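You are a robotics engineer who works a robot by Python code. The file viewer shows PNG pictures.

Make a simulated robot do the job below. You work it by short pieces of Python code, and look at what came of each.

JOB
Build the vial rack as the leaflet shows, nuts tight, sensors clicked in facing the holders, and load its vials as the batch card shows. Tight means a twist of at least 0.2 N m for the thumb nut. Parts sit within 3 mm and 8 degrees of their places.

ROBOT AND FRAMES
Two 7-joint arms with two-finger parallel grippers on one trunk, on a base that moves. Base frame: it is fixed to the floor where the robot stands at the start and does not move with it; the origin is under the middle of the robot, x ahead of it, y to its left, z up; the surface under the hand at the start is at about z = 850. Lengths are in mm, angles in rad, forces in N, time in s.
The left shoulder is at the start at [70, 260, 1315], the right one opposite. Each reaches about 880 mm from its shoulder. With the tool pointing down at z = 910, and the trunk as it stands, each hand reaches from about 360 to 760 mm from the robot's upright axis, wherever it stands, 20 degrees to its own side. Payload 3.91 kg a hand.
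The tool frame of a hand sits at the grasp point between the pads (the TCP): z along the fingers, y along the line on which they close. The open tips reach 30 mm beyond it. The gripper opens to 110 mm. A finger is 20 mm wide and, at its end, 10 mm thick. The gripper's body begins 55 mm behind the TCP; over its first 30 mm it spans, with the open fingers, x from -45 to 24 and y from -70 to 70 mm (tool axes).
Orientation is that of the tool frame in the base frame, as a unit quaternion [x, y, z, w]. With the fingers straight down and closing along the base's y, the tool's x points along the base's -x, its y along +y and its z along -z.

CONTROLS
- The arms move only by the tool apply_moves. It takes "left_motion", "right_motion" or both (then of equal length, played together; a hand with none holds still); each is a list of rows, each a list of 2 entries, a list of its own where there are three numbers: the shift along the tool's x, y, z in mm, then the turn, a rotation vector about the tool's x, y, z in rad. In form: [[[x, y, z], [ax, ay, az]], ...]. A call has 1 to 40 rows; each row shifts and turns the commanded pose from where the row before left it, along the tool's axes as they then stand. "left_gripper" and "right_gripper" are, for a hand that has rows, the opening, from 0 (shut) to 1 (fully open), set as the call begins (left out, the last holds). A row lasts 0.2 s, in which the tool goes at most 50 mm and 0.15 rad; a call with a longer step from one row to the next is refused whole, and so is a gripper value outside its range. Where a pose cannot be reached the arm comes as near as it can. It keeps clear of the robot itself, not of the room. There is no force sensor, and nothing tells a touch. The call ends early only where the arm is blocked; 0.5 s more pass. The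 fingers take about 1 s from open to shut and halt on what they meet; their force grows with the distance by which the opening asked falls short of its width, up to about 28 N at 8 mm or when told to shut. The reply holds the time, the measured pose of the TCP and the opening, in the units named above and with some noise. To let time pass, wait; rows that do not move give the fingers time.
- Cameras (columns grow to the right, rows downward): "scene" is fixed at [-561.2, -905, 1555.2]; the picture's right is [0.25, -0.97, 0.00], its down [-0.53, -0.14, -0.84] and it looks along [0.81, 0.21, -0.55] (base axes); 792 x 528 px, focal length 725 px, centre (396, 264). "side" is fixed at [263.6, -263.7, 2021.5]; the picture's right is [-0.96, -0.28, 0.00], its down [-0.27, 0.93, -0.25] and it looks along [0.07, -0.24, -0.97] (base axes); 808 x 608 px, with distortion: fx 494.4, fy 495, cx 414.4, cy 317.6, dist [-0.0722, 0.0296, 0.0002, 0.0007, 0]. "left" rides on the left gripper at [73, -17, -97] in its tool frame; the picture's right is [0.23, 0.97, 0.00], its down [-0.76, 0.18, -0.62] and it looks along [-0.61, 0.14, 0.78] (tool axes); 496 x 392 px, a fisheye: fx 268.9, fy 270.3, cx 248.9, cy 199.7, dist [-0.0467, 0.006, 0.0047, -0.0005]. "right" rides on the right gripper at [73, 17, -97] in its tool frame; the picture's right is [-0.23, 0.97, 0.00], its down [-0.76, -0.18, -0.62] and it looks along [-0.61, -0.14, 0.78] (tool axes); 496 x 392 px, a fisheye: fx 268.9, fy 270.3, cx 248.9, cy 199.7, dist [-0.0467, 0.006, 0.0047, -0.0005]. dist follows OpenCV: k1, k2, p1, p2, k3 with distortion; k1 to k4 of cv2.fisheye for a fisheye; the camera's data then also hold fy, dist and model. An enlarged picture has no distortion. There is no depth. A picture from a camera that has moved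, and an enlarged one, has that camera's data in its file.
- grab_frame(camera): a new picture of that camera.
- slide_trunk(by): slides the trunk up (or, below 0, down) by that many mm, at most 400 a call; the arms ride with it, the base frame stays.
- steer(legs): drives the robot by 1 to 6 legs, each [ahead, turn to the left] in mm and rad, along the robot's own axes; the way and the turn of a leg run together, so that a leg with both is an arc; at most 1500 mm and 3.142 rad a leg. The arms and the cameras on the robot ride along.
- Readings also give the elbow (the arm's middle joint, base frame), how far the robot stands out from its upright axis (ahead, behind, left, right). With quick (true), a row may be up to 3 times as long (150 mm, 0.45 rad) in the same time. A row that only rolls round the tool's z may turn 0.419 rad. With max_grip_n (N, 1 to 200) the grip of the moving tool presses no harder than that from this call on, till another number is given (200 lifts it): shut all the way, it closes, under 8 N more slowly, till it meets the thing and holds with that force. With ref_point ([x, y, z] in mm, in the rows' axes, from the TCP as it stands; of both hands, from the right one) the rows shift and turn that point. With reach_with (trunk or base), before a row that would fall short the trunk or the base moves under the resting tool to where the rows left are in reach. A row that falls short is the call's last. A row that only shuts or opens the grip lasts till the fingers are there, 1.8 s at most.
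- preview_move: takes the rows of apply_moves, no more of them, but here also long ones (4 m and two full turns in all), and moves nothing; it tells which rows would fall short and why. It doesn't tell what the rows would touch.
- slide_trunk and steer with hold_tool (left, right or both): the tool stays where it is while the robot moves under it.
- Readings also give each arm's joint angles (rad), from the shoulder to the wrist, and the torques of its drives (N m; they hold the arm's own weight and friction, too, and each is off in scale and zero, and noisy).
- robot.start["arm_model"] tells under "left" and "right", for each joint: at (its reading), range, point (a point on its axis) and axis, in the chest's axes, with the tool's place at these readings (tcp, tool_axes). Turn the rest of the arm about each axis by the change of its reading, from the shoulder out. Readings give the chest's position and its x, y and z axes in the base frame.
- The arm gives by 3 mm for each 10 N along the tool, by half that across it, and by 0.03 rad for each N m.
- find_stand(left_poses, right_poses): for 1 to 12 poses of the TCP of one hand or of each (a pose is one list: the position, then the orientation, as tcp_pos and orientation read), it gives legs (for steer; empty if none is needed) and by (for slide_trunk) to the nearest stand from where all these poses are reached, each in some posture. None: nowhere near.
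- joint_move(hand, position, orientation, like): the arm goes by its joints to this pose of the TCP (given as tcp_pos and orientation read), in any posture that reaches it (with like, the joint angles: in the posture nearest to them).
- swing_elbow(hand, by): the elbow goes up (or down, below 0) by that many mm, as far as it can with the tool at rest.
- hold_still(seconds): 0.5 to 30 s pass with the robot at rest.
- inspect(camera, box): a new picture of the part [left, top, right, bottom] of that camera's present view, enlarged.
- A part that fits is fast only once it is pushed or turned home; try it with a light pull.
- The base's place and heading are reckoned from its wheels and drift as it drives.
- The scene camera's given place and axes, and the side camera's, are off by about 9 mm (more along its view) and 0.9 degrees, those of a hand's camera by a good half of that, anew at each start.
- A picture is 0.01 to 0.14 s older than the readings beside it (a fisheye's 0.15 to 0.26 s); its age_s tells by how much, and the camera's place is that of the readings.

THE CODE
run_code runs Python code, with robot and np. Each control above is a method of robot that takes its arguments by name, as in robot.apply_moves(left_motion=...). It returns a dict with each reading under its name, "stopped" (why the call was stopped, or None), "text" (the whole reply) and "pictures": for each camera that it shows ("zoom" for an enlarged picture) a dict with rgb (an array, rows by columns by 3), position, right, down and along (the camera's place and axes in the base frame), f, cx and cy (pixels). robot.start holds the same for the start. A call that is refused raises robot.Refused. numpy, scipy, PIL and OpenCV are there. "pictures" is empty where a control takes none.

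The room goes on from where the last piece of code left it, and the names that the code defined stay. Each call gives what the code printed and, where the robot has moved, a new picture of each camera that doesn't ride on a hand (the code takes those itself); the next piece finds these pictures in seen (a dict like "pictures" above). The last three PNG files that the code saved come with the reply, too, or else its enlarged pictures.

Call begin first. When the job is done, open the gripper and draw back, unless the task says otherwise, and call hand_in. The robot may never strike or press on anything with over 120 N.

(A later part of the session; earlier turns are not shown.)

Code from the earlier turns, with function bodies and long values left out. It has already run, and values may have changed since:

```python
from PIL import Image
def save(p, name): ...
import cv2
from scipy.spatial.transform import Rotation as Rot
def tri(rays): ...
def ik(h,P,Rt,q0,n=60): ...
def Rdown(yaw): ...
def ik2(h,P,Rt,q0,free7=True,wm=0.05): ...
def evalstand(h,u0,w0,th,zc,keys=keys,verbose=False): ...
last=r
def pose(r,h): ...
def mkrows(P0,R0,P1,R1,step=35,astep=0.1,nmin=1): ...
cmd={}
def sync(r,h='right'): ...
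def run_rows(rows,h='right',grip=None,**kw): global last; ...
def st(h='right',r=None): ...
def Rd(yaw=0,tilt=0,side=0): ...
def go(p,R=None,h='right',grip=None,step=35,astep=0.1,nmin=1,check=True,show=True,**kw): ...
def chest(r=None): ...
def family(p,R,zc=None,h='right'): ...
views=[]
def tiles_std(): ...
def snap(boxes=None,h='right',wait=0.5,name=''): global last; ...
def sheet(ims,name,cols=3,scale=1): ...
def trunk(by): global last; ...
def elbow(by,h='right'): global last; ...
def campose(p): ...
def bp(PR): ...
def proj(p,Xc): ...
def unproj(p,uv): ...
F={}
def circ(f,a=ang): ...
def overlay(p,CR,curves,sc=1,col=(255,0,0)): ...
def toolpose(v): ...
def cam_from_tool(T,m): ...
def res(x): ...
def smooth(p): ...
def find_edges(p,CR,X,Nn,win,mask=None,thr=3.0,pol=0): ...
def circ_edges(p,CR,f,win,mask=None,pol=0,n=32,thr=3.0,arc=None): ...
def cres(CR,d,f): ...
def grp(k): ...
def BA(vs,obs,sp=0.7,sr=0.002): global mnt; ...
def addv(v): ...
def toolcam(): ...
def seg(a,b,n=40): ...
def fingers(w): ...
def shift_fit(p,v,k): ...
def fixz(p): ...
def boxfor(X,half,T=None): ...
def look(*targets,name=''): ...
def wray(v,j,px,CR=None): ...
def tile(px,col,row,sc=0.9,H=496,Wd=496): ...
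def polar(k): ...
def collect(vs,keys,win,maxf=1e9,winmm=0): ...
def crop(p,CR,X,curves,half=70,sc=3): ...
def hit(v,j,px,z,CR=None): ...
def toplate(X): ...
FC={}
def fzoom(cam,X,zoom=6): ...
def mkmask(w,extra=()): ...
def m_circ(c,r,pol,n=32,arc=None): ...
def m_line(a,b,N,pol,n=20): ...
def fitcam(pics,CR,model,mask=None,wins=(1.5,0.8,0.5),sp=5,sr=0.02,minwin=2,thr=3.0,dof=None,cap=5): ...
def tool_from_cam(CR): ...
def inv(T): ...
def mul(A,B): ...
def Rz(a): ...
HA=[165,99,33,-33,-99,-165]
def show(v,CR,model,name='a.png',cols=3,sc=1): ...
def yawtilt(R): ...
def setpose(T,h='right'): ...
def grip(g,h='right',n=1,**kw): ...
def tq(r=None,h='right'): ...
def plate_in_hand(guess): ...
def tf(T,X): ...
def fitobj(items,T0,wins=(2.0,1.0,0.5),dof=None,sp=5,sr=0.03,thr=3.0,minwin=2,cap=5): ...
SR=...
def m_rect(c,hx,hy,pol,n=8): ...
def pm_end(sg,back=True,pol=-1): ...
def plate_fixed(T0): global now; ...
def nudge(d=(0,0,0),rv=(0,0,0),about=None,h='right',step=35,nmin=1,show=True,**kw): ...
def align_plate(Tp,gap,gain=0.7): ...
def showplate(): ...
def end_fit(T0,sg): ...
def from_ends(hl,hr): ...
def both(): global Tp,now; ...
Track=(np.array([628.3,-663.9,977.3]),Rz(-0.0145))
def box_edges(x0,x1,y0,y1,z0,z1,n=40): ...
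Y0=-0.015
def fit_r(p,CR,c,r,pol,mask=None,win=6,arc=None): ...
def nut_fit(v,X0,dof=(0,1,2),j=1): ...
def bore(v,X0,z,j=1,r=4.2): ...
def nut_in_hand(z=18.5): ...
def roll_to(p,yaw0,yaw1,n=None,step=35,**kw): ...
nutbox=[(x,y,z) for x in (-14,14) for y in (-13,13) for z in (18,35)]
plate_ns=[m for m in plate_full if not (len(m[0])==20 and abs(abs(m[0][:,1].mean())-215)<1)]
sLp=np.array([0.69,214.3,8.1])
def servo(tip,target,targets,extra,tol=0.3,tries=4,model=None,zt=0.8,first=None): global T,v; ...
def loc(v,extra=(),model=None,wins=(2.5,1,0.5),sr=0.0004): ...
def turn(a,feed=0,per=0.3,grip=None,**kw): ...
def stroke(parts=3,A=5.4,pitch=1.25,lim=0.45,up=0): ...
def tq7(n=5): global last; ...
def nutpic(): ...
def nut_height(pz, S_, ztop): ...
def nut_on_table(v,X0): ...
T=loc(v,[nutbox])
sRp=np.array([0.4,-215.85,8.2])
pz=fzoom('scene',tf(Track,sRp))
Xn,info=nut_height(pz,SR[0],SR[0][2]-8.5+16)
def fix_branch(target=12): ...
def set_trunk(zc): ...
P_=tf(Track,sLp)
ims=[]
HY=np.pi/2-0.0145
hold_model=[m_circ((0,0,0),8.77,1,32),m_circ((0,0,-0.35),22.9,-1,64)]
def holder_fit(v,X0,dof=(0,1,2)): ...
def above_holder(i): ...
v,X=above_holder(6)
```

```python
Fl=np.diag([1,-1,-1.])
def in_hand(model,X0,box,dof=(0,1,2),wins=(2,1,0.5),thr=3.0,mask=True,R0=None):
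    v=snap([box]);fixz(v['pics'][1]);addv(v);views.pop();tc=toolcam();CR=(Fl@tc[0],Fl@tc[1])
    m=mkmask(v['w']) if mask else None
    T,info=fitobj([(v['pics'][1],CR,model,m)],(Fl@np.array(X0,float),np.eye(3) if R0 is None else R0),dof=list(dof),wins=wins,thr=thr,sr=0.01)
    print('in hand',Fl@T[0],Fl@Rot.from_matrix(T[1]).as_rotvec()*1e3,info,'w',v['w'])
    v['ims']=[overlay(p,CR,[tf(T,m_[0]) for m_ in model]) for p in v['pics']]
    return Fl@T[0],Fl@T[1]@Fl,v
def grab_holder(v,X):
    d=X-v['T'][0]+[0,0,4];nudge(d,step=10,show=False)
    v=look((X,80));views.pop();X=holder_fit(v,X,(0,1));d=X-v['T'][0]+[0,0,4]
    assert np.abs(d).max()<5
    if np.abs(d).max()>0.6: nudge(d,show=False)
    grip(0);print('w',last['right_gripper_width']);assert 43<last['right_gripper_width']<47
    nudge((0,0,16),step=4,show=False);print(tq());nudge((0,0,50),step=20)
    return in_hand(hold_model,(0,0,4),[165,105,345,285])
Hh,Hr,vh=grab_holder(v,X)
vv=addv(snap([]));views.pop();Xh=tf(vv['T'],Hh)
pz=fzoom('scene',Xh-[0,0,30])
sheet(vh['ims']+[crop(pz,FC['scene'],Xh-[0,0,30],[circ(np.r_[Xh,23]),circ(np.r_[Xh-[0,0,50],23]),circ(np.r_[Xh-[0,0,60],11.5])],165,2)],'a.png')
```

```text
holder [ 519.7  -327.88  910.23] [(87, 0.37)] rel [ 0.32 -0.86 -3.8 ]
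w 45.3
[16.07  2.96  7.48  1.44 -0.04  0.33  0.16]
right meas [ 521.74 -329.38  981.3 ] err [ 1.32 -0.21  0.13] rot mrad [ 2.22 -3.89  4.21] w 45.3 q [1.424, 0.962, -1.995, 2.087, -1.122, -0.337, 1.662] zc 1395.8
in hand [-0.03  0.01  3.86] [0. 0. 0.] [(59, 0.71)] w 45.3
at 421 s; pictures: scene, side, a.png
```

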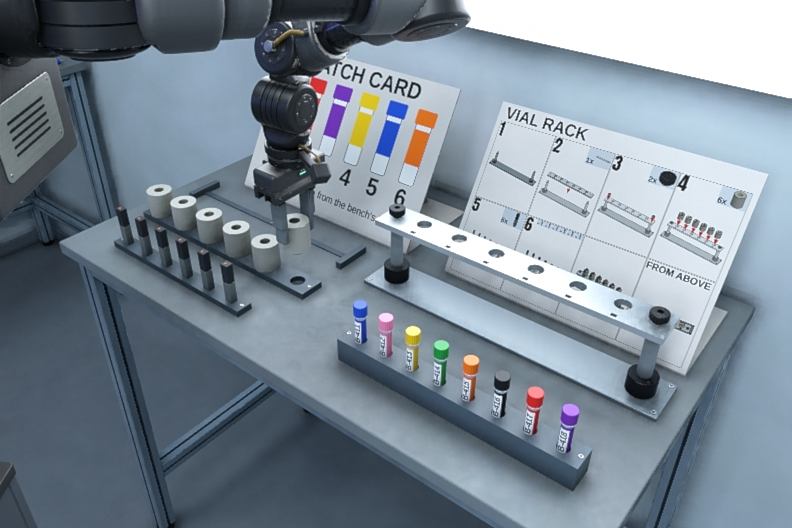

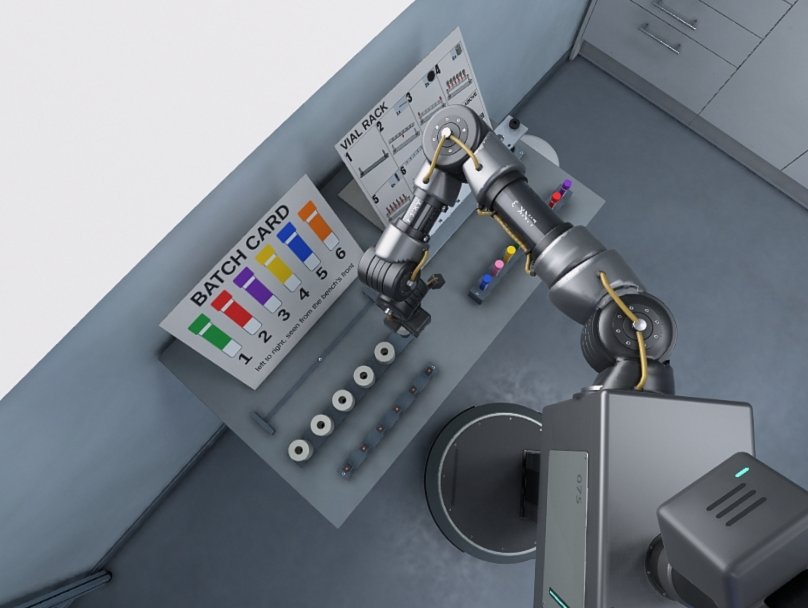

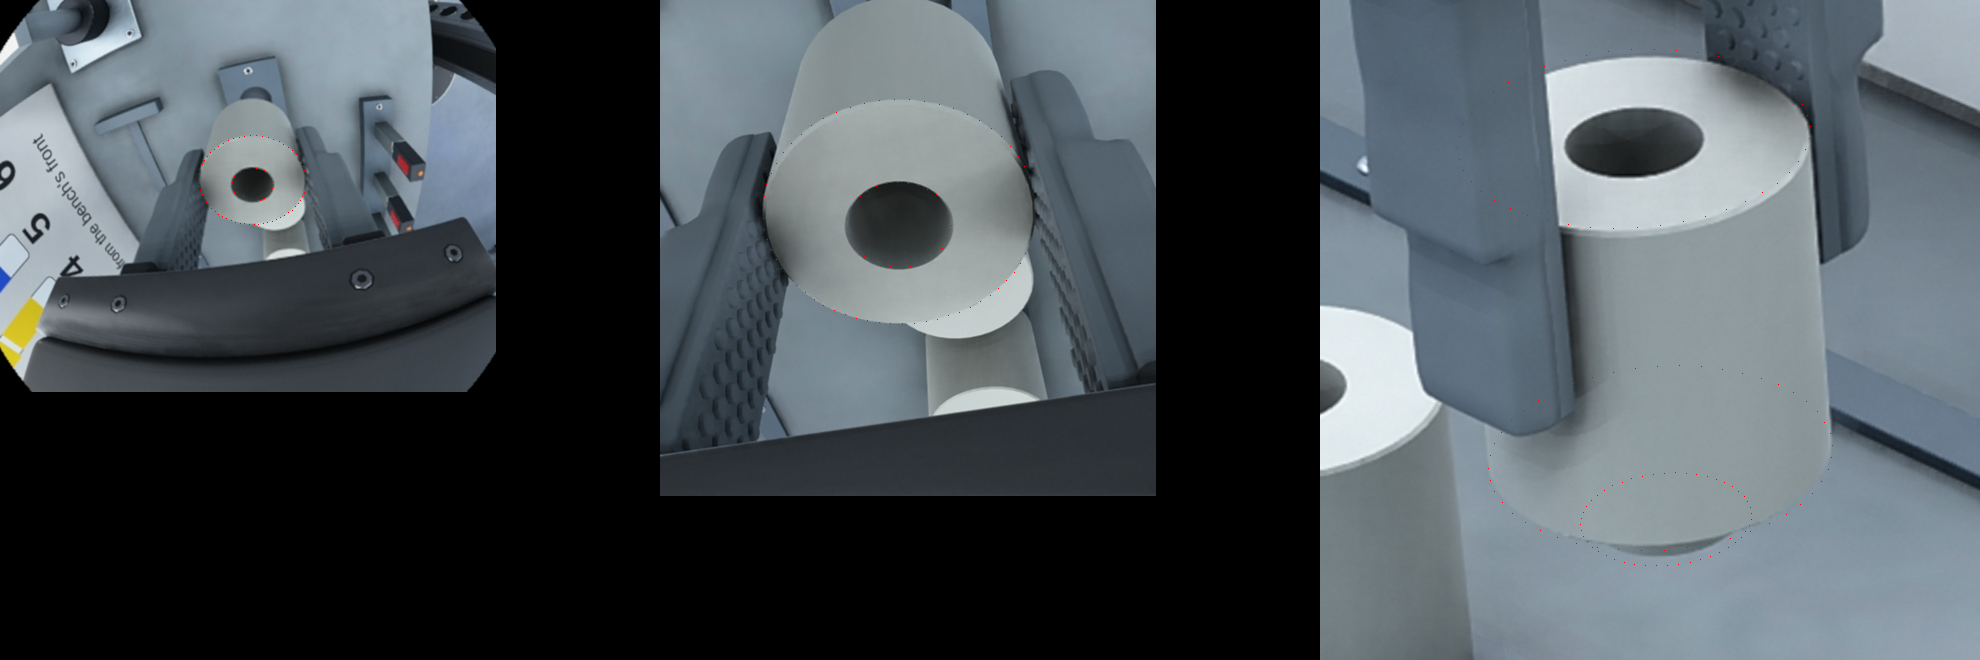

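```python
def holdbox(Hh): return [(Hh[0]+24*np.cos(a),Hh[1]+24*np.sin(a),Hh[2]+z) for a in np.linspace(0,6.28,16) for z in (0,51)]
def to_slot(k,Hh,tip_len=58.5):
    Pk=tf(Track,np.array([7,HA[k],0.]));zt=Pk[2]+Hh[2]+tip_len
    P=bp(cmd['right'])[0]
    go((P[0]+10,P[1],1030),Rd(HY),show=False)
    go((555,-420,1058),Rd(HY),show=False)
    go((555,Pk[1],1058),Rd(HY),show=False)
    go((Pk[0],Pk[1],zt+8),Rd(HY),step=25)
    tip=Hh+[0,0,tip_len];tg=[((0,HA[k]-66 if k<5 else -205,0),62),((-22,HA[k]-10,0),45)]
    ex=[holdbox(Hh)]
    ok=servo(tip,np.array([7,HA[k],2.5]),tg,ex,tol=0.35,tries=4)
    return tip,tg,ex,ok
tip,tg,ex,ok=to_slot(0,Hh)
show(v,v['CRr'],plate_ns)
pz=fzoom('scene',tf(Track,np.array([7,165,15.])));save(pz,'b.png')
```

```text
right meas [ 637.46 -496.41 1048.2 ] err [-0.23  2.61  0.54] rot mrad [ 2.22 -3.89  4.21] w 45.3 q [1.588, 1.37, -1.915, 1.777, -1.246, -0.063, 0.991] zc 1399.1
{'n': 140, 'med': 0.117, 'inl': 0.79} tool in rack [  7.05 168.08  71.16] 1.5762 [ 3.4  -3.11] | reading [  7.86 167.88  70.53] 1.5746 [ 3.3  -3.21]
  tip error [0.23 3.32 6.31]
{'n': 138, 'med': 0.149, 'inl': 0.81} tool in rack [  6.68 163.71  64.78] 1.5763 [ 3.64 -3.2 ] | reading [  8.  162.9  65.1] 1.5752 [ 3.61 -3.32]
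  tip error [-0.13 -1.03 -0.08]
{'n': 138, 'med': 0.136, 'inl': 0.83} tool in rack [  6.44 164.34  64.48] 1.5764 [ 3.63 -3.75] | reading [  7.03 164.61  64.06] 1.5749 [ 3.53 -3.88]
  tip error [-0.33 -0.4  -0.37]
{'n': 140, 'med': 0.138, 'inl': 0.81} tool in rack [  7.21 163.94  64.91] 1.5763 [ 3.25 -2.73] | reading [  7.43 164.13  64.42] 1.5746 [ 3.22 -2.85]
  tip error [ 0.37 -0.83  0.05]
at 429 s; pictures: scene, side, a.png, b.png
```

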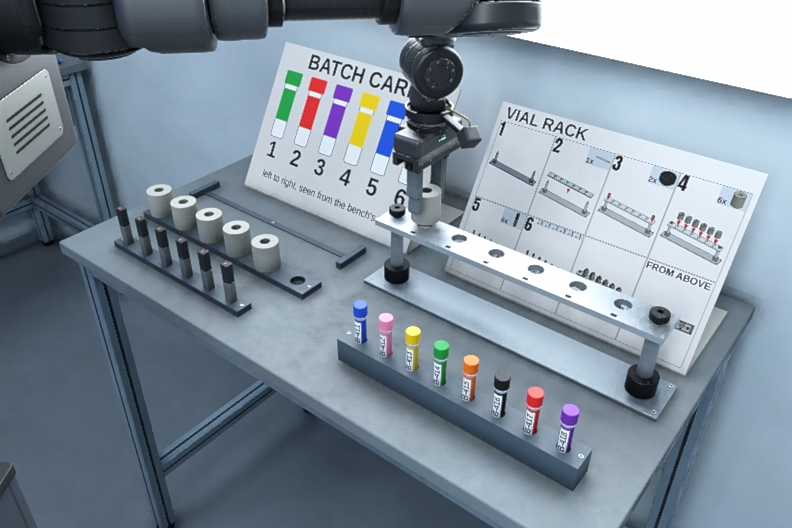

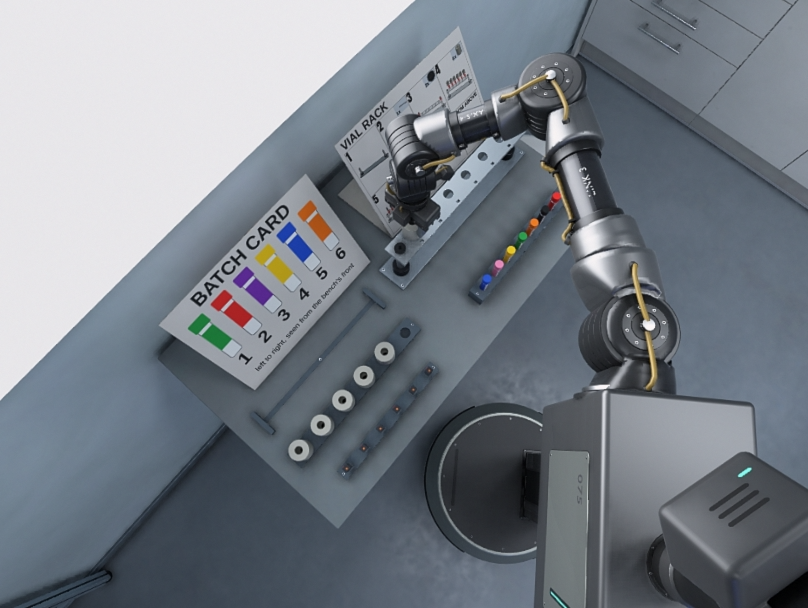

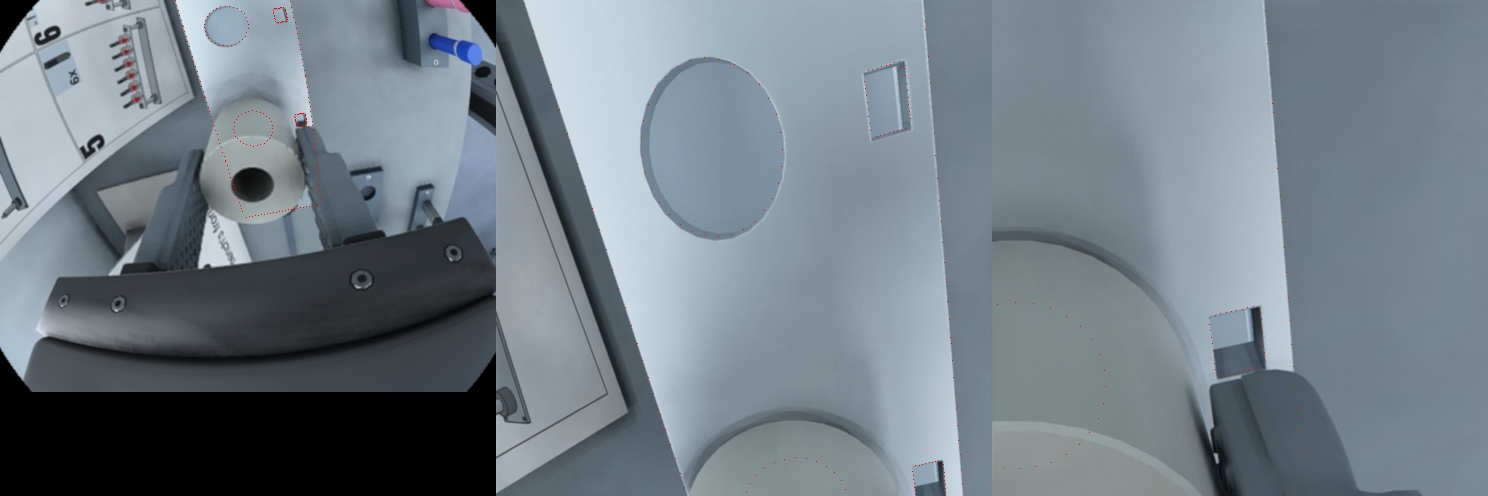

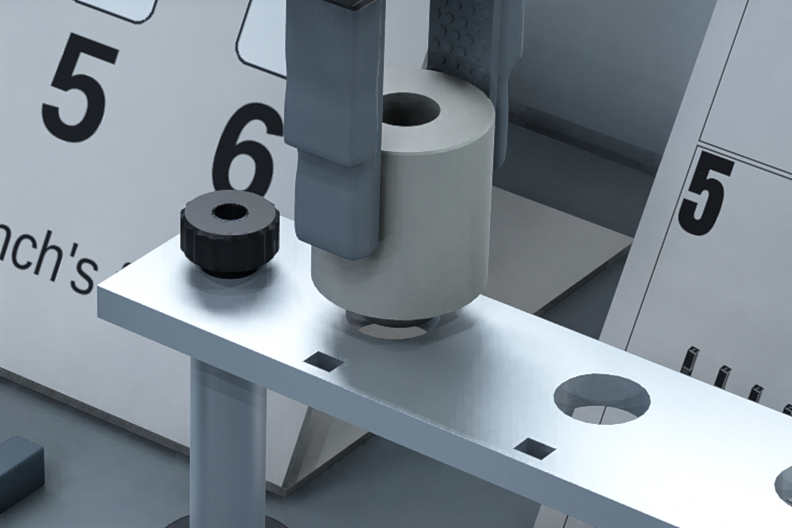

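```python
def meas(tip,tg,ex):
    global v,T
    v=look(*[(tf(Track,np.array(X,float)),h) for X,h in tg]);views.pop()
    T=loc(v,ex);p=tf(T,np.array(tip,float));return p
nudge((-0.3,0.7,-5.5),step=1.5);print(tq())
p=meas(tip,tg[:1],ex);print('tip',p-[7,165,0])
```

```text
right meas [ 636.28 -498.22 1035.4 ] err [-1.31  1.98 -0.91] rot mrad [ 2.22 -3.89  4.21] w 45.3 q [1.555, 1.365, -1.923, 1.759, -1.206, -0.072, 0.976] zc 1399.1
[11.37  1.13  9.   -0.74  0.23  0.29  0.09]
{'n': 133, 'med': 0.117, 'inl': 0.77} tool in rack [  6.83 165.68  58.46] 1.577 [ 2.89 -2.42] | reading [  6.44 165.8   58.47] 1.5749 [ 2.69 -2.56]
tip [-0.03  0.89 -3.9 ]
at 430 s; pictures: scene, side, 822_zoom.png
```

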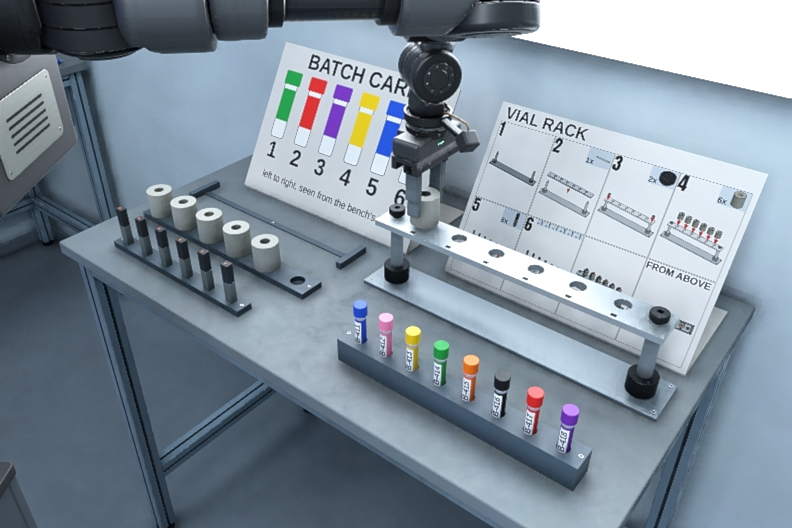

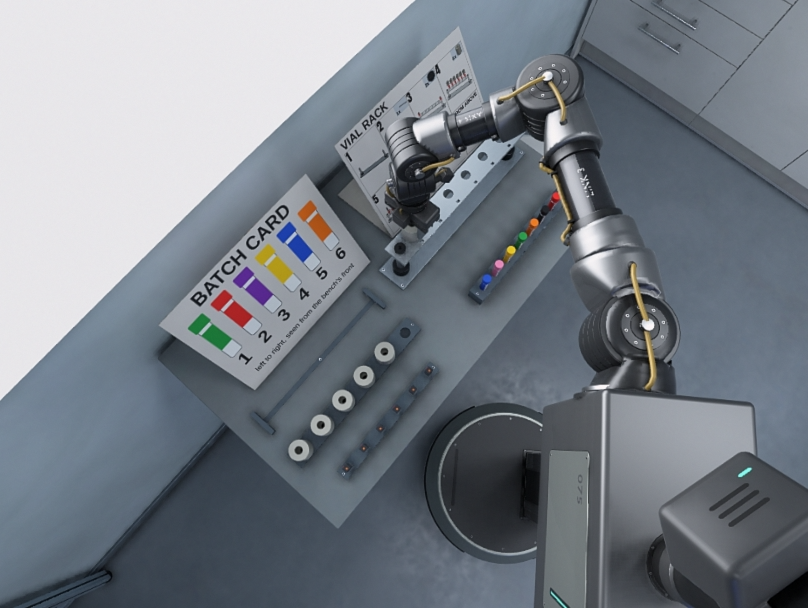

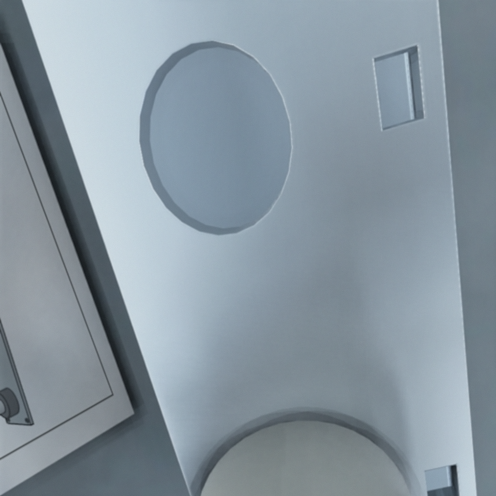

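```python
nudge((0,-0.4,-5),step=1.5);print(tq())
p=meas(tip,tg[:1],ex);print('tip',p-[7,165,0])
nudge((0,0,-3.5),step=1.5);print(tq())
p=meas(tip,tg[:1],ex);print('tip',p-[7,165,0])
H2,_,vh=in_hand(hold_model,Hh,[165,105,345,285])
nudge((0,0,6.5),step=1.5);print(tq())
p=meas(tip,tg[:1],ex);print('tip',p-[7,165,0])
H2,_,vh=in_hand(hold_model,Hh,[165,105,345,285])
pz=fzoom('scene',tf(Track,np.array([7,165,15.])));save(pz,'b.png')
```

```text
right meas [ 636.98 -498.58 1030.9 ] err [-0.61  2.03 -0.41] rot mrad [ 2.22 -3.89  4.21] w 45.3 q [1.543, 1.363, -1.925, 1.754, -1.19, -0.075, 0.972] zc 1399.1
[11.36  1.56  8.97 -0.32  0.16  0.14  0.16]
{'n': 124, 'med': 0.128, 'inl': 0.79} tool in rack [  6.57 164.82  53.95] 1.5773 [ 3.65 -2.57] | reading [  6.62 165.49  53.52] 1.5748 [ 3.28 -2.72]
tip [-0.28  0.08 -8.41]
right meas [ 637.05 -499.74 1030.4 ] err [-0.55  0.86  2.59] rot mrad [ 2.22 -3.89  4.21] w 45.3 q [1.538, 1.361, -1.925, 1.747, -1.187, -0.072, 0.969] zc 1399.3
[ 8.78 -0.03  6.94 -0.4   0.46  0.45  0.05]
{'n': 125, 'med': 0.12, 'inl': 0.74} tool in rack [  6.75 164.71  53.1 ] 1.5774 [ 6.16 -2.44] | reading [  6.81 164.04  52.82] 1.575 [ 1.95 -2.54]
tip [-0.11  0.12 -9.26]
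in hand [-0.05  0.01  3.89] [0. 0. 0.] [(62, 0.71)] w 45.3
right meas [ 637.76 -499.11 1034.7 ] err [0.16 1.49 0.39] rot mrad [ 2.22 -3.89  4.21] w 45.3 q [1.546, 1.365, -1.918, 1.754, -1.203, -0.07, 0.97] zc 1399.0
[12.    0.83  9.12 -1.05  0.06  0.16  0.05]
{'n': 130, 'med': 0.157, 'inl': 0.77} tool in rack [  7.23 164.7   56.96] 1.5771 [ 3.56 -3.29] | reading [  7.71 164.47  57.74] 1.5747 [ 3.32 -3.45]
tip [ 0.42 -0.05 -5.4 ]
in hand [-0.1   0.03  3.99] [0. 0. 0.] [(64, 0.58)] w 45.3
at 436 s; pictures: scene, side, b.png
```

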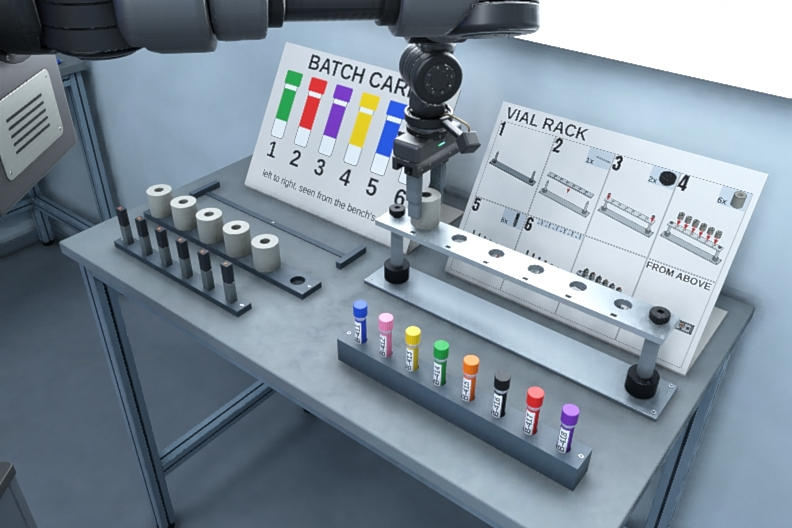

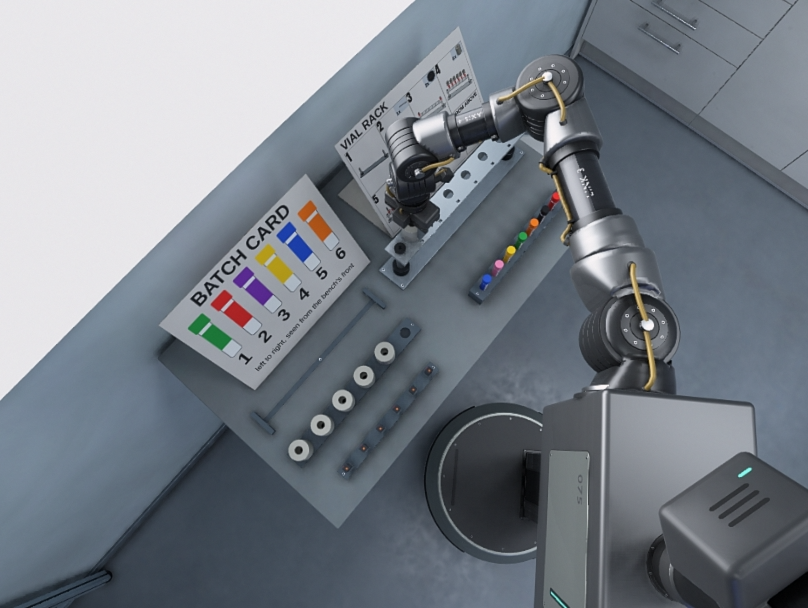

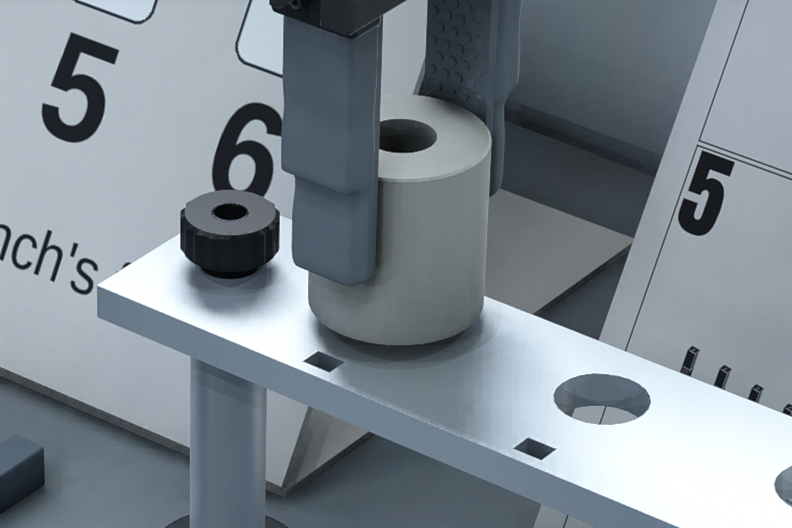

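```python
nudge((-0.3,0,-7),step=2);print(tq())
p=meas(tip,tg[:1],ex);print('tip',p-[7,165,0])
nudge((0,0,2),show=False);grip(0.62);nudge((0,0,40),step=15)
def check_holder(k):
    global v
    X0=np.array([7,HA[k],49.5]);v=look((tf(Track,X0),62),(tf(Track,np.array([0,HA[k]-66 if k<5 else -205,0])),62));views.pop()
    Tt=mul(inv(Track),v['T']);Hh_=tf(inv(Tt),X0);T_=loc(v,[holdbox(Hh_)])
    Th,info=fitobj([(v['pics'][1],v['CRr'],hold_model,mkmask(v['w']))],(X0,np.eye(3)),dof=[0,1,2],wins=(2,1,0.5));print('holder',k+1,'in rack',Th[0]-[7,HA[k],0],info)
    return Th[0]
HP={};HP[0]=check_holder(0)
pz=fzoom('scene',tf(Track,np.array([7,165,15.])))
Xh=tf(Track,HP[0])
sheet([v['pics'][1]['rgb'],crop(pz,FC['scene'],Xh-[0,0,30],[circ(np.r_[Xh,23]),circ(np.r_[Xh[:2],Track[0][2],23])],165,2)],'a.png')
```

```text
right meas [ 636.46 -499.89 1030.9 ] err [-0.84  0.72  3.59] rot mrad [ 1.1  -5.55  4.21] w 45.3 q [1.532, 1.363, -1.92, 1.754, -1.187, -0.08, 0.972] zc 1399.7
[7.   0.03 5.79 0.48 0.24 1.19 0.09]
{'n': 126, 'med': 0.116, 'inl': 0.76} tool in rack [  6.08 165.23  53.04] 1.5769 [ 2.18 -5.67] | reading [  6.27 164.75  53.14] 1.5755 [ 1.79 -5.84]
tip [-0.58  0.4  -9.32]
right meas [ 637.35 -499.18 1068.8 ] err [ 0.06  1.43 -0.51] rot mrad [ 4.99 -3.33  4.21] w 68.5 q [1.607, 1.393, -1.859, 1.796, -1.319, -0.051, 0.99] zc 1399.2
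{'n': 187, 'med': 0.155, 'inl': 0.76} tool in rack [  6.96 164.46  91.73] 1.5774 [ 4.43 -2.68] | reading [  6.91 164.46  91.85] 1.5747 [ 4.32 -2.98]
holder 1 in rack [-0.56  0.04 49.13] [(76, 0.21)]
at 440 s; pictures: scene, side, a.png
```

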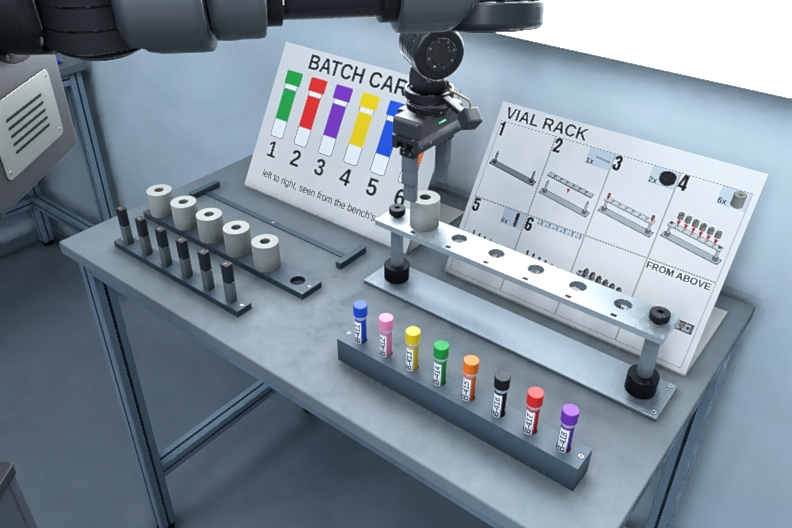

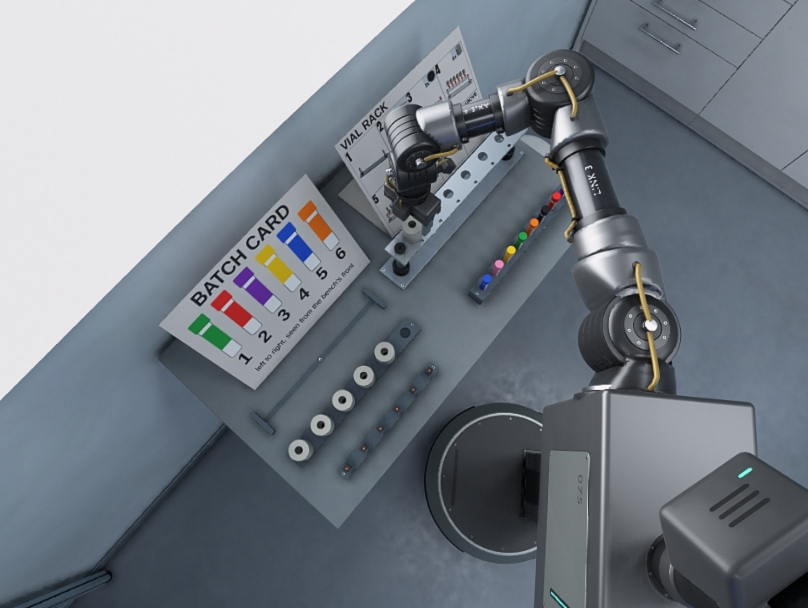

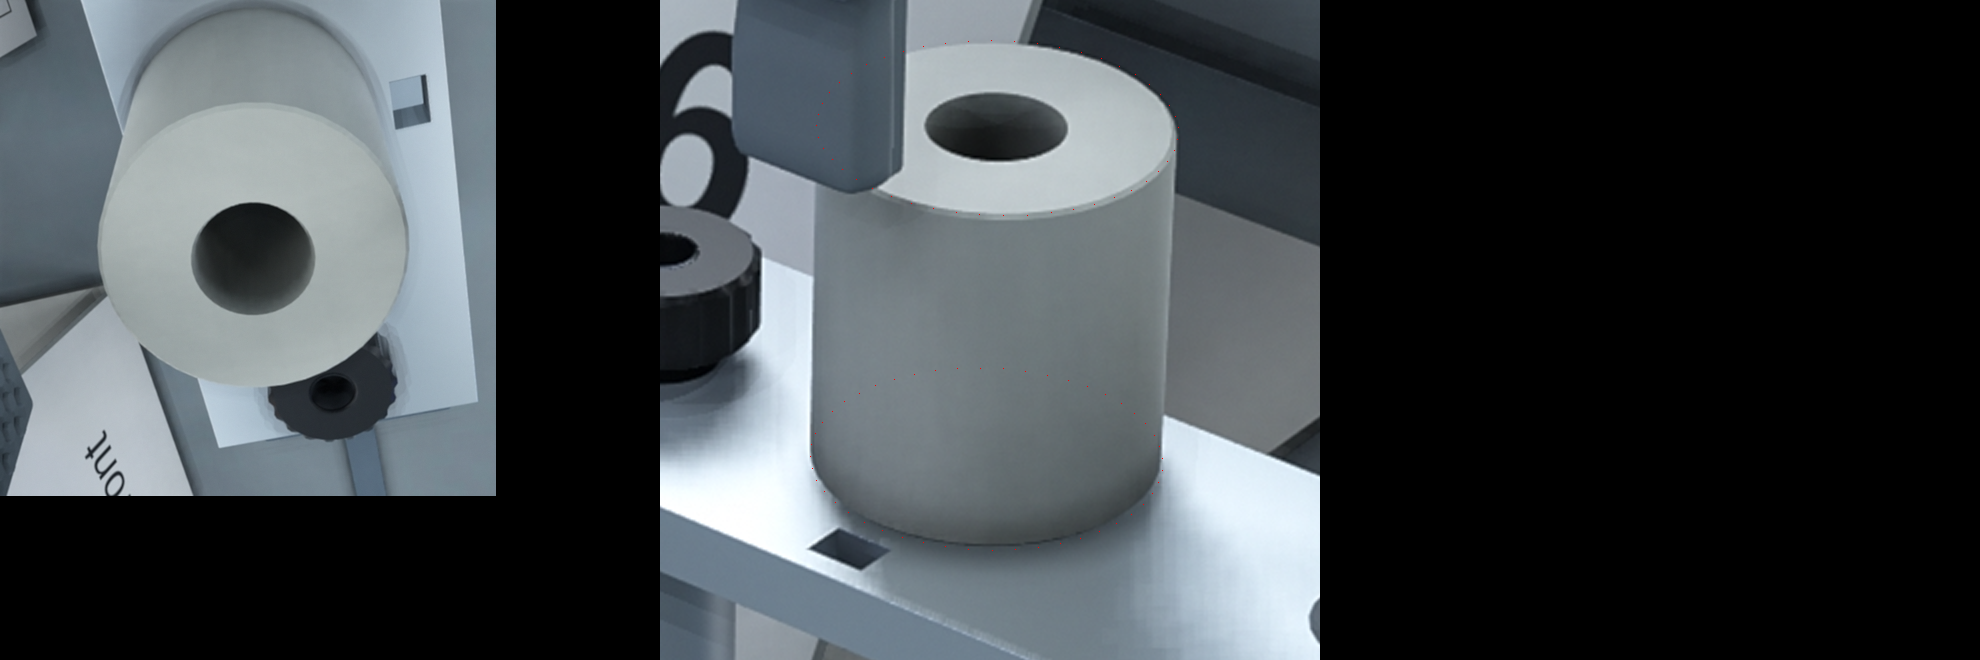

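```python
import io,contextlib
@contextlib.contextmanager
def quiet():
    b=io.StringIO()
    try:
        with contextlib.redirect_stdout(b): yield b
    except Exception:
        print(b.getvalue()[-2500:]);raise
def leave_rack(z=1070):
    P=bp(cmd['right'])[0]
    if P[1]<-640: go((570,P[1],z),show=False);go((565,-600,z),show=False)
    else: go((565,P[1],z),show=False)
    fix_branch();set_trunk(1400)
    go((555,-400,z-5),show=False)
def do_holder(i,k):
    global Hh,tip,tg,ex
    with quiet():
        sync(last);leave_rack();v_,X=above_holder(i);Hh,Hr,vh=grab_holder(v_,X)
    print('in hand',Hh);assert np.abs(Hh-[0,0,4]).max()<2.5
    with quiet() as b: tip,tg,ex,ok=to_slot(k,Hh)
    e=tf(T,tip)-[7,HA[k],0];print('before',e,ok);assert np.hypot(*e[:2])<1.3
    with quiet():
        nudge((-0.6*e[0],-0.6*e[1],-e[2]-3.2),step=1.5);p=meas(tip,tg[:1],ex)-[7,HA[k],0]
    print('entered',p);assert p[2]<-2.0
    with quiet():
        nudge((0.3-0.5*p[0],-0.5*p[1],-9.3-p[2]-1.8),step=1.5);p=meas(tip,tg[:1],ex)-[7,HA[k],0]
    print('seated',p);assert p[2]<-8.5
    with quiet():
        nudge((0,0,1));grip(0.62);nudge((0,0,40),step=15);HP[k]=check_holder(k)
    print('holder',k+1,HP[k]-[7,HA[k],0],'q',last['right_joint angles'])
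do_holder(5,1);save(v['pics'][0],'a.png')
```

```text
in hand [-0.74  0.06  3.75]
before [0.75 0.1  2.62] False
entered [ 0.12  0.07 -3.73]
seated [-0.04  0.08 -8.88]
holder 2 [ 0.29  0.48 49.07] q [1.517, 1.504, -1.754, 1.716, -1.344, -0.04, 0.805]
at 470 s; pictures: scene, side, a.png
```

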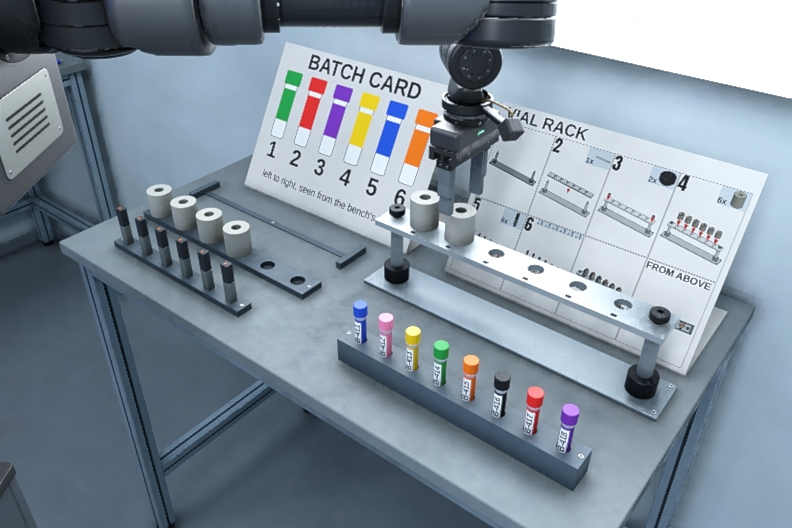

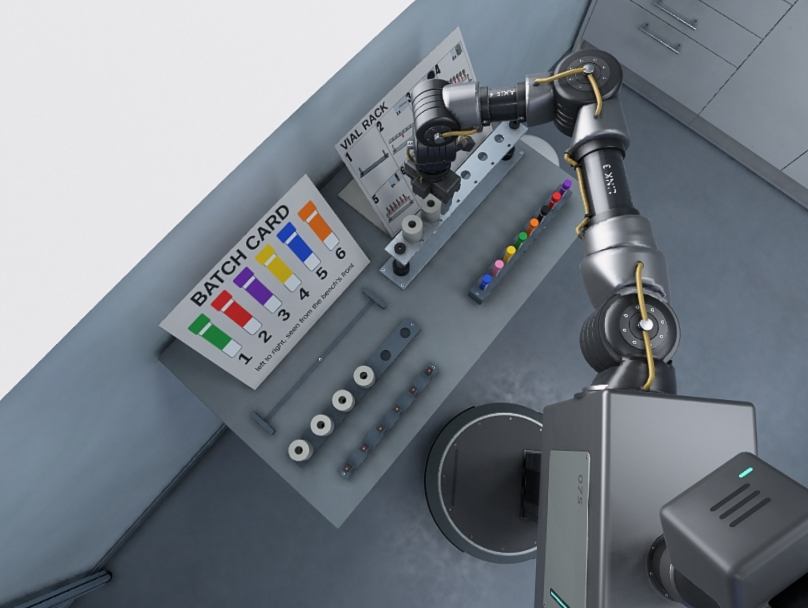

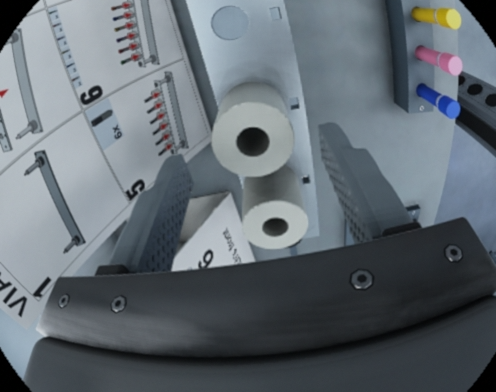

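```python
do_holder(4,2);do_holder(3,3);save(v['pics'][0],'a.png')
```

```text
in hand [-0.47  0.    3.99]
before [ 0.33 -0.21  3.2 ] False
entered [-0.57 -0.47 -2.89]
seated [-0.4   0.22 -9.01]
holder 3 [-0.25  0.22 49.13] q [1.52, 1.616, -1.756, 1.606, -1.333, -0.005, 0.595]
in hand [ 0.97 -0.02  4.51]
before [0.93 0.1  2.2 ] False
entered [ 0.    1.   -2.31]
seated [ 0.53  0.39 -9.57]
holder 4 [ 0.45 -0.04 49.14] q [1.496, 1.663, -1.772, 1.431, -1.295, 0.047, 0.372]
at 532 s; pictures: scene, side, a.png
```

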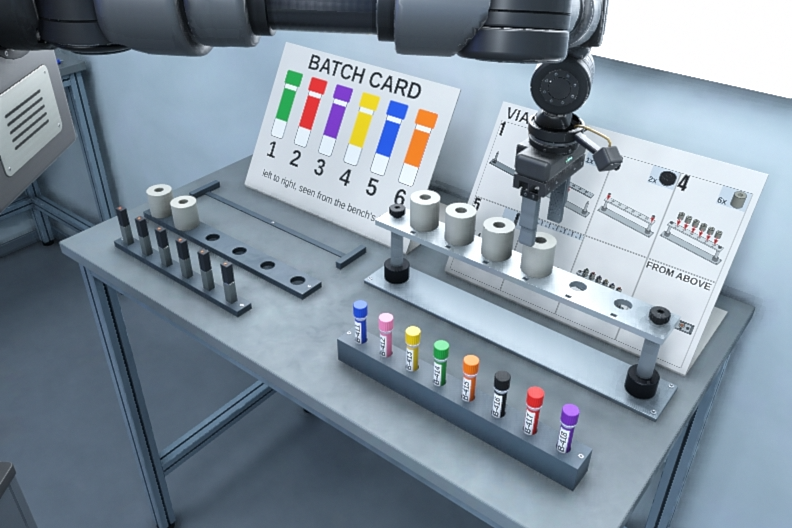

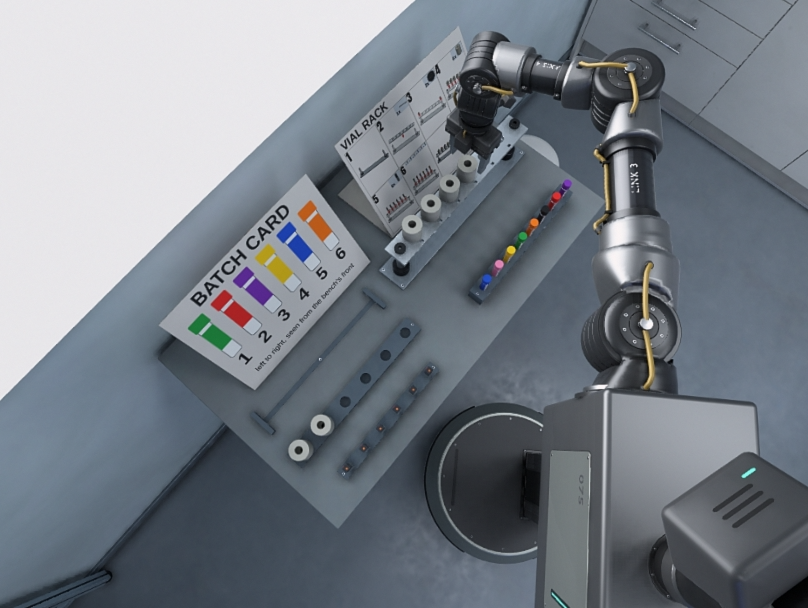

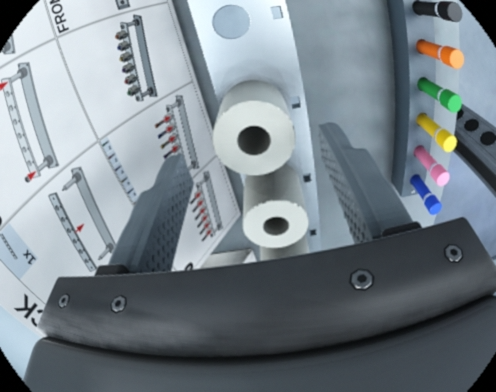

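```python
do_holder(2,4);do_holder(1,5);save(v['pics'][0],'a.png')
```

```text
in hand [-1.33  0.01  4.64]
before [-0.1   0.08  3.31] False
entered [ 0.4  -0.32 -2.9 ]
seated [ 0.23 -0.32 -9.33]
holder 5 [ 0.17 -0.43 49.18] q [1.417, 1.684, -1.726, 1.204, -1.288, 0.126, 0.134]
in hand [-0.2  -0.01  3.03]
before [0.5  0.4  2.18] False
entered [ 0.08 -0.65 -1.59]
Traceback (most recent call last):
  File "code77", line 1, in <module>
    do_holder(2,4);do_holder(1,5);save(v['pics'][0],'a.png')
                   ~~~~~~~~~^^^^^
  File "code75", line 24, in do_holder
    print('entered',p);assert p[2]<-2.0
                              ^^^^^^^^^
AssertionError
at 598 s; pictures: scene, side, 1166_zoom.png, 1167_zoom.png, 1171_zoom.png
```

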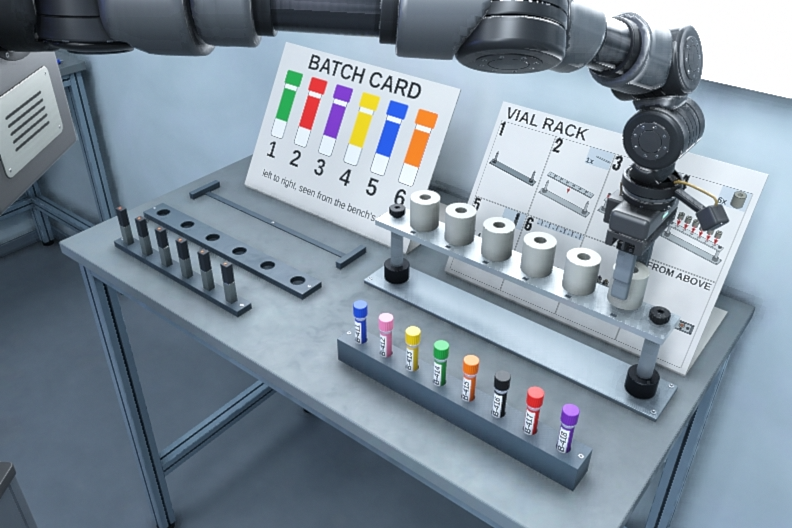

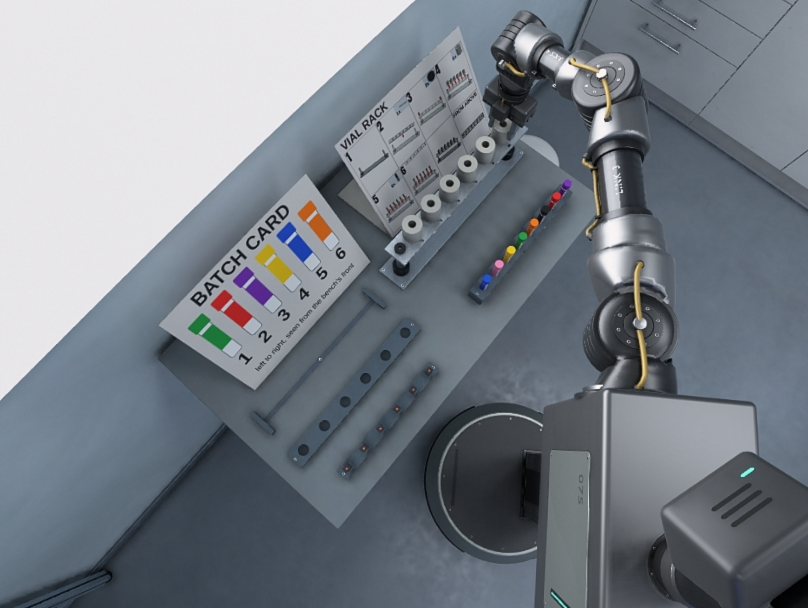

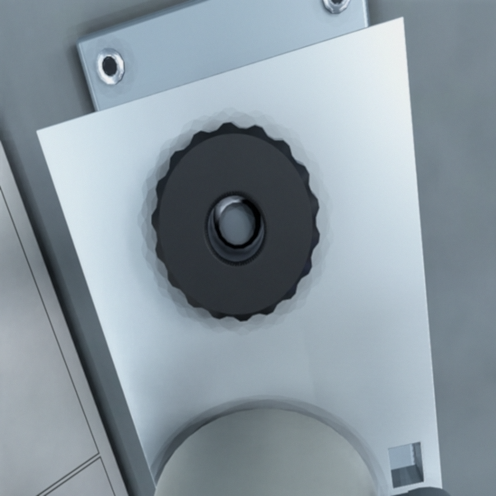

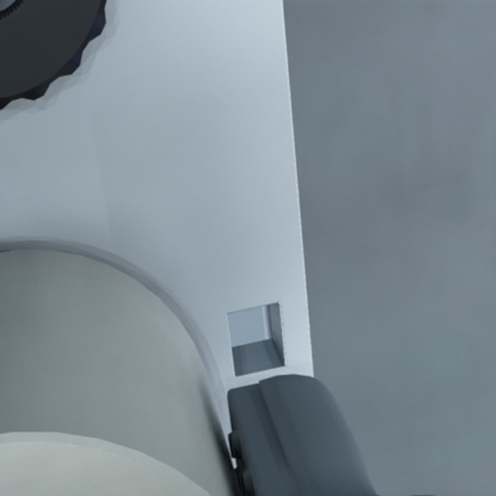

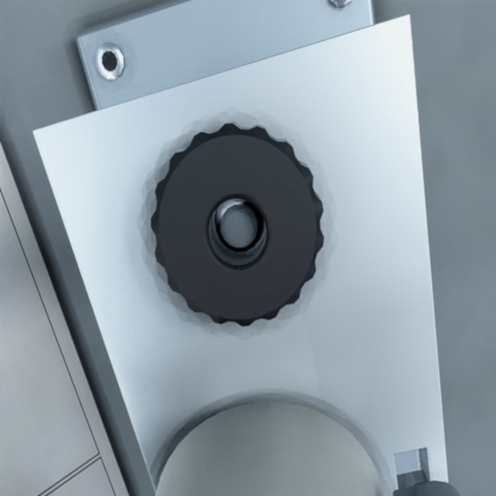

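```python
k=5;print(tq())
with quiet(): nudge((0,0.7,-1.5),step=1);p=meas(tip,tg,ex)-[7,HA[k],0]
print(p,tq());assert p[2]<-2.5
with quiet(): nudge((0.3-0.5*p[0],-0.5*p[1],-9.3-p[2]-1.2),step=1.5);p=meas(tip,tg,ex)-[7,HA[k],0]
print('seated',p);assert p[2]<-8.5
with quiet(): nudge((0,0,1));grip(0.62);nudge((0,0,40),step=15);HP[k]=check_holder(k)
print(HP[k]-[7,HA[k],0]);save(v['pics'][0],'a.png')
```

```text
[ 4.36  5.62  6.54 -3.12  0.08  0.27  0.08]
[ 0.1  -0.05 -2.97] [ 4.82  4.81  5.86 -3.5   0.04  0.22  0.11]
seated [ 0.07  0.35 -9.29]
[ 0.36  0.08 49.46]
at 604 s; pictures: scene, side, a.png
```

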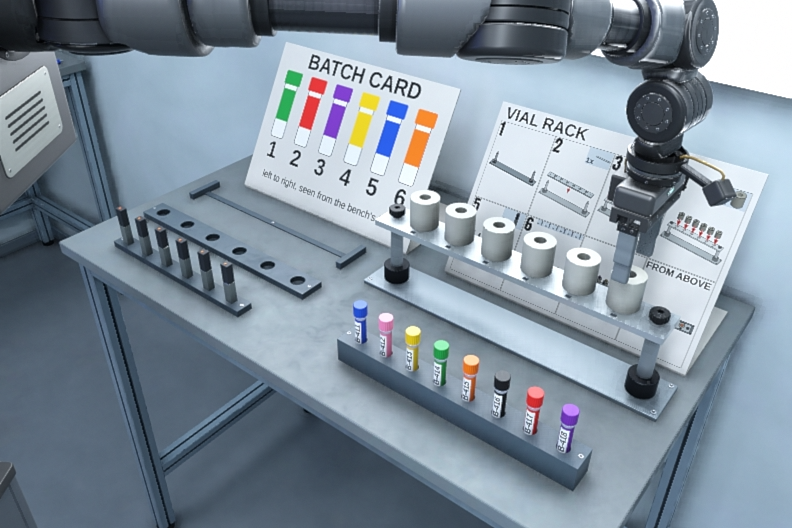

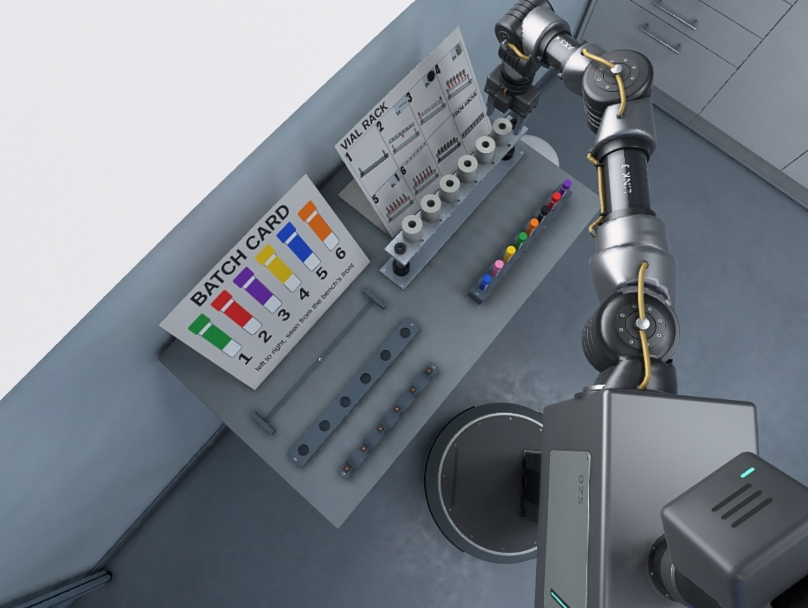

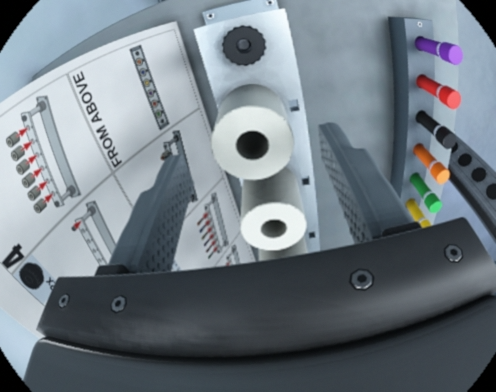

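```python
def blobs(p):
    a=np.asarray(p['rgb']).astype(int);m=((a[...,0]>200)&(a[...,0]-a[...,2]>90)&(a[...,1]>100)&(a[...,1]<200)).astype(np.uint8)
    n,l,s_,c=cv2.connectedComponentsWithStats(m);return [c[i] for i in range(1,n) if s_[i,4]>12]
pa_=robot.inspect(camera='scene',box=[110,195,250,315])['pictures']['zoom'];pb_=robot.inspect(camera='side',box=[325,355,455,485])['pictures']['zoom']
A_=sorted(blobs(pa_),key=lambda c:c[0]);B_=sorted(blobs(pb_),key=lambda c:c[0])
LED=[]
for a,b in zip(A_,B_):
    X,e=tri([(FC['scene'][0],FC['scene'][1]@unproj(pa_,a+0.5)[0]),(FC['side'][0],FC['side'][1]@unproj(pb_,b+0.5)[0])]);LED.append(X);print(X,np.round(e,2))
with quiet(): sync(last);leave_rack()
X=LED[5]
go((X[0]+15,X[1],1000),Rd(HY),grip=0.4,show=False)
go((X[0]+15,X[1]+5,985),Rd(HY));va=look((X-[0,0,30],55))
go((X[0]+2,X[1],985),Rd(np.pi+Y0),astep=0.14);vb=look((X-[0,0,30],55))
roll_to((X[0]+2,X[1],985),np.pi+Y0,2*np.pi+Y0);vc=look((X-[0,0,30],55))
sheet([x['pics'][1]['rgb'] for x in (va,vb,vc)],'a.png')
```

```text
[415.88  -9.28 933.67] [0.07 0.07]
[415.08 -64.29 933.7 ] [0.01 0.01]
[ 414.25 -119.17  933.68] [0.04 0.04]
[ 413.34 -174.12  933.44] [0.09 0.09]
Traceback (most recent call last):
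  File "code79", line 10, in <module>
    X=LED[5]
      ~~~^^^
IndexError: list index out of range
at 609 s; pictures: scene, side, 1191_zoom.png, 1192_zoom.png
```

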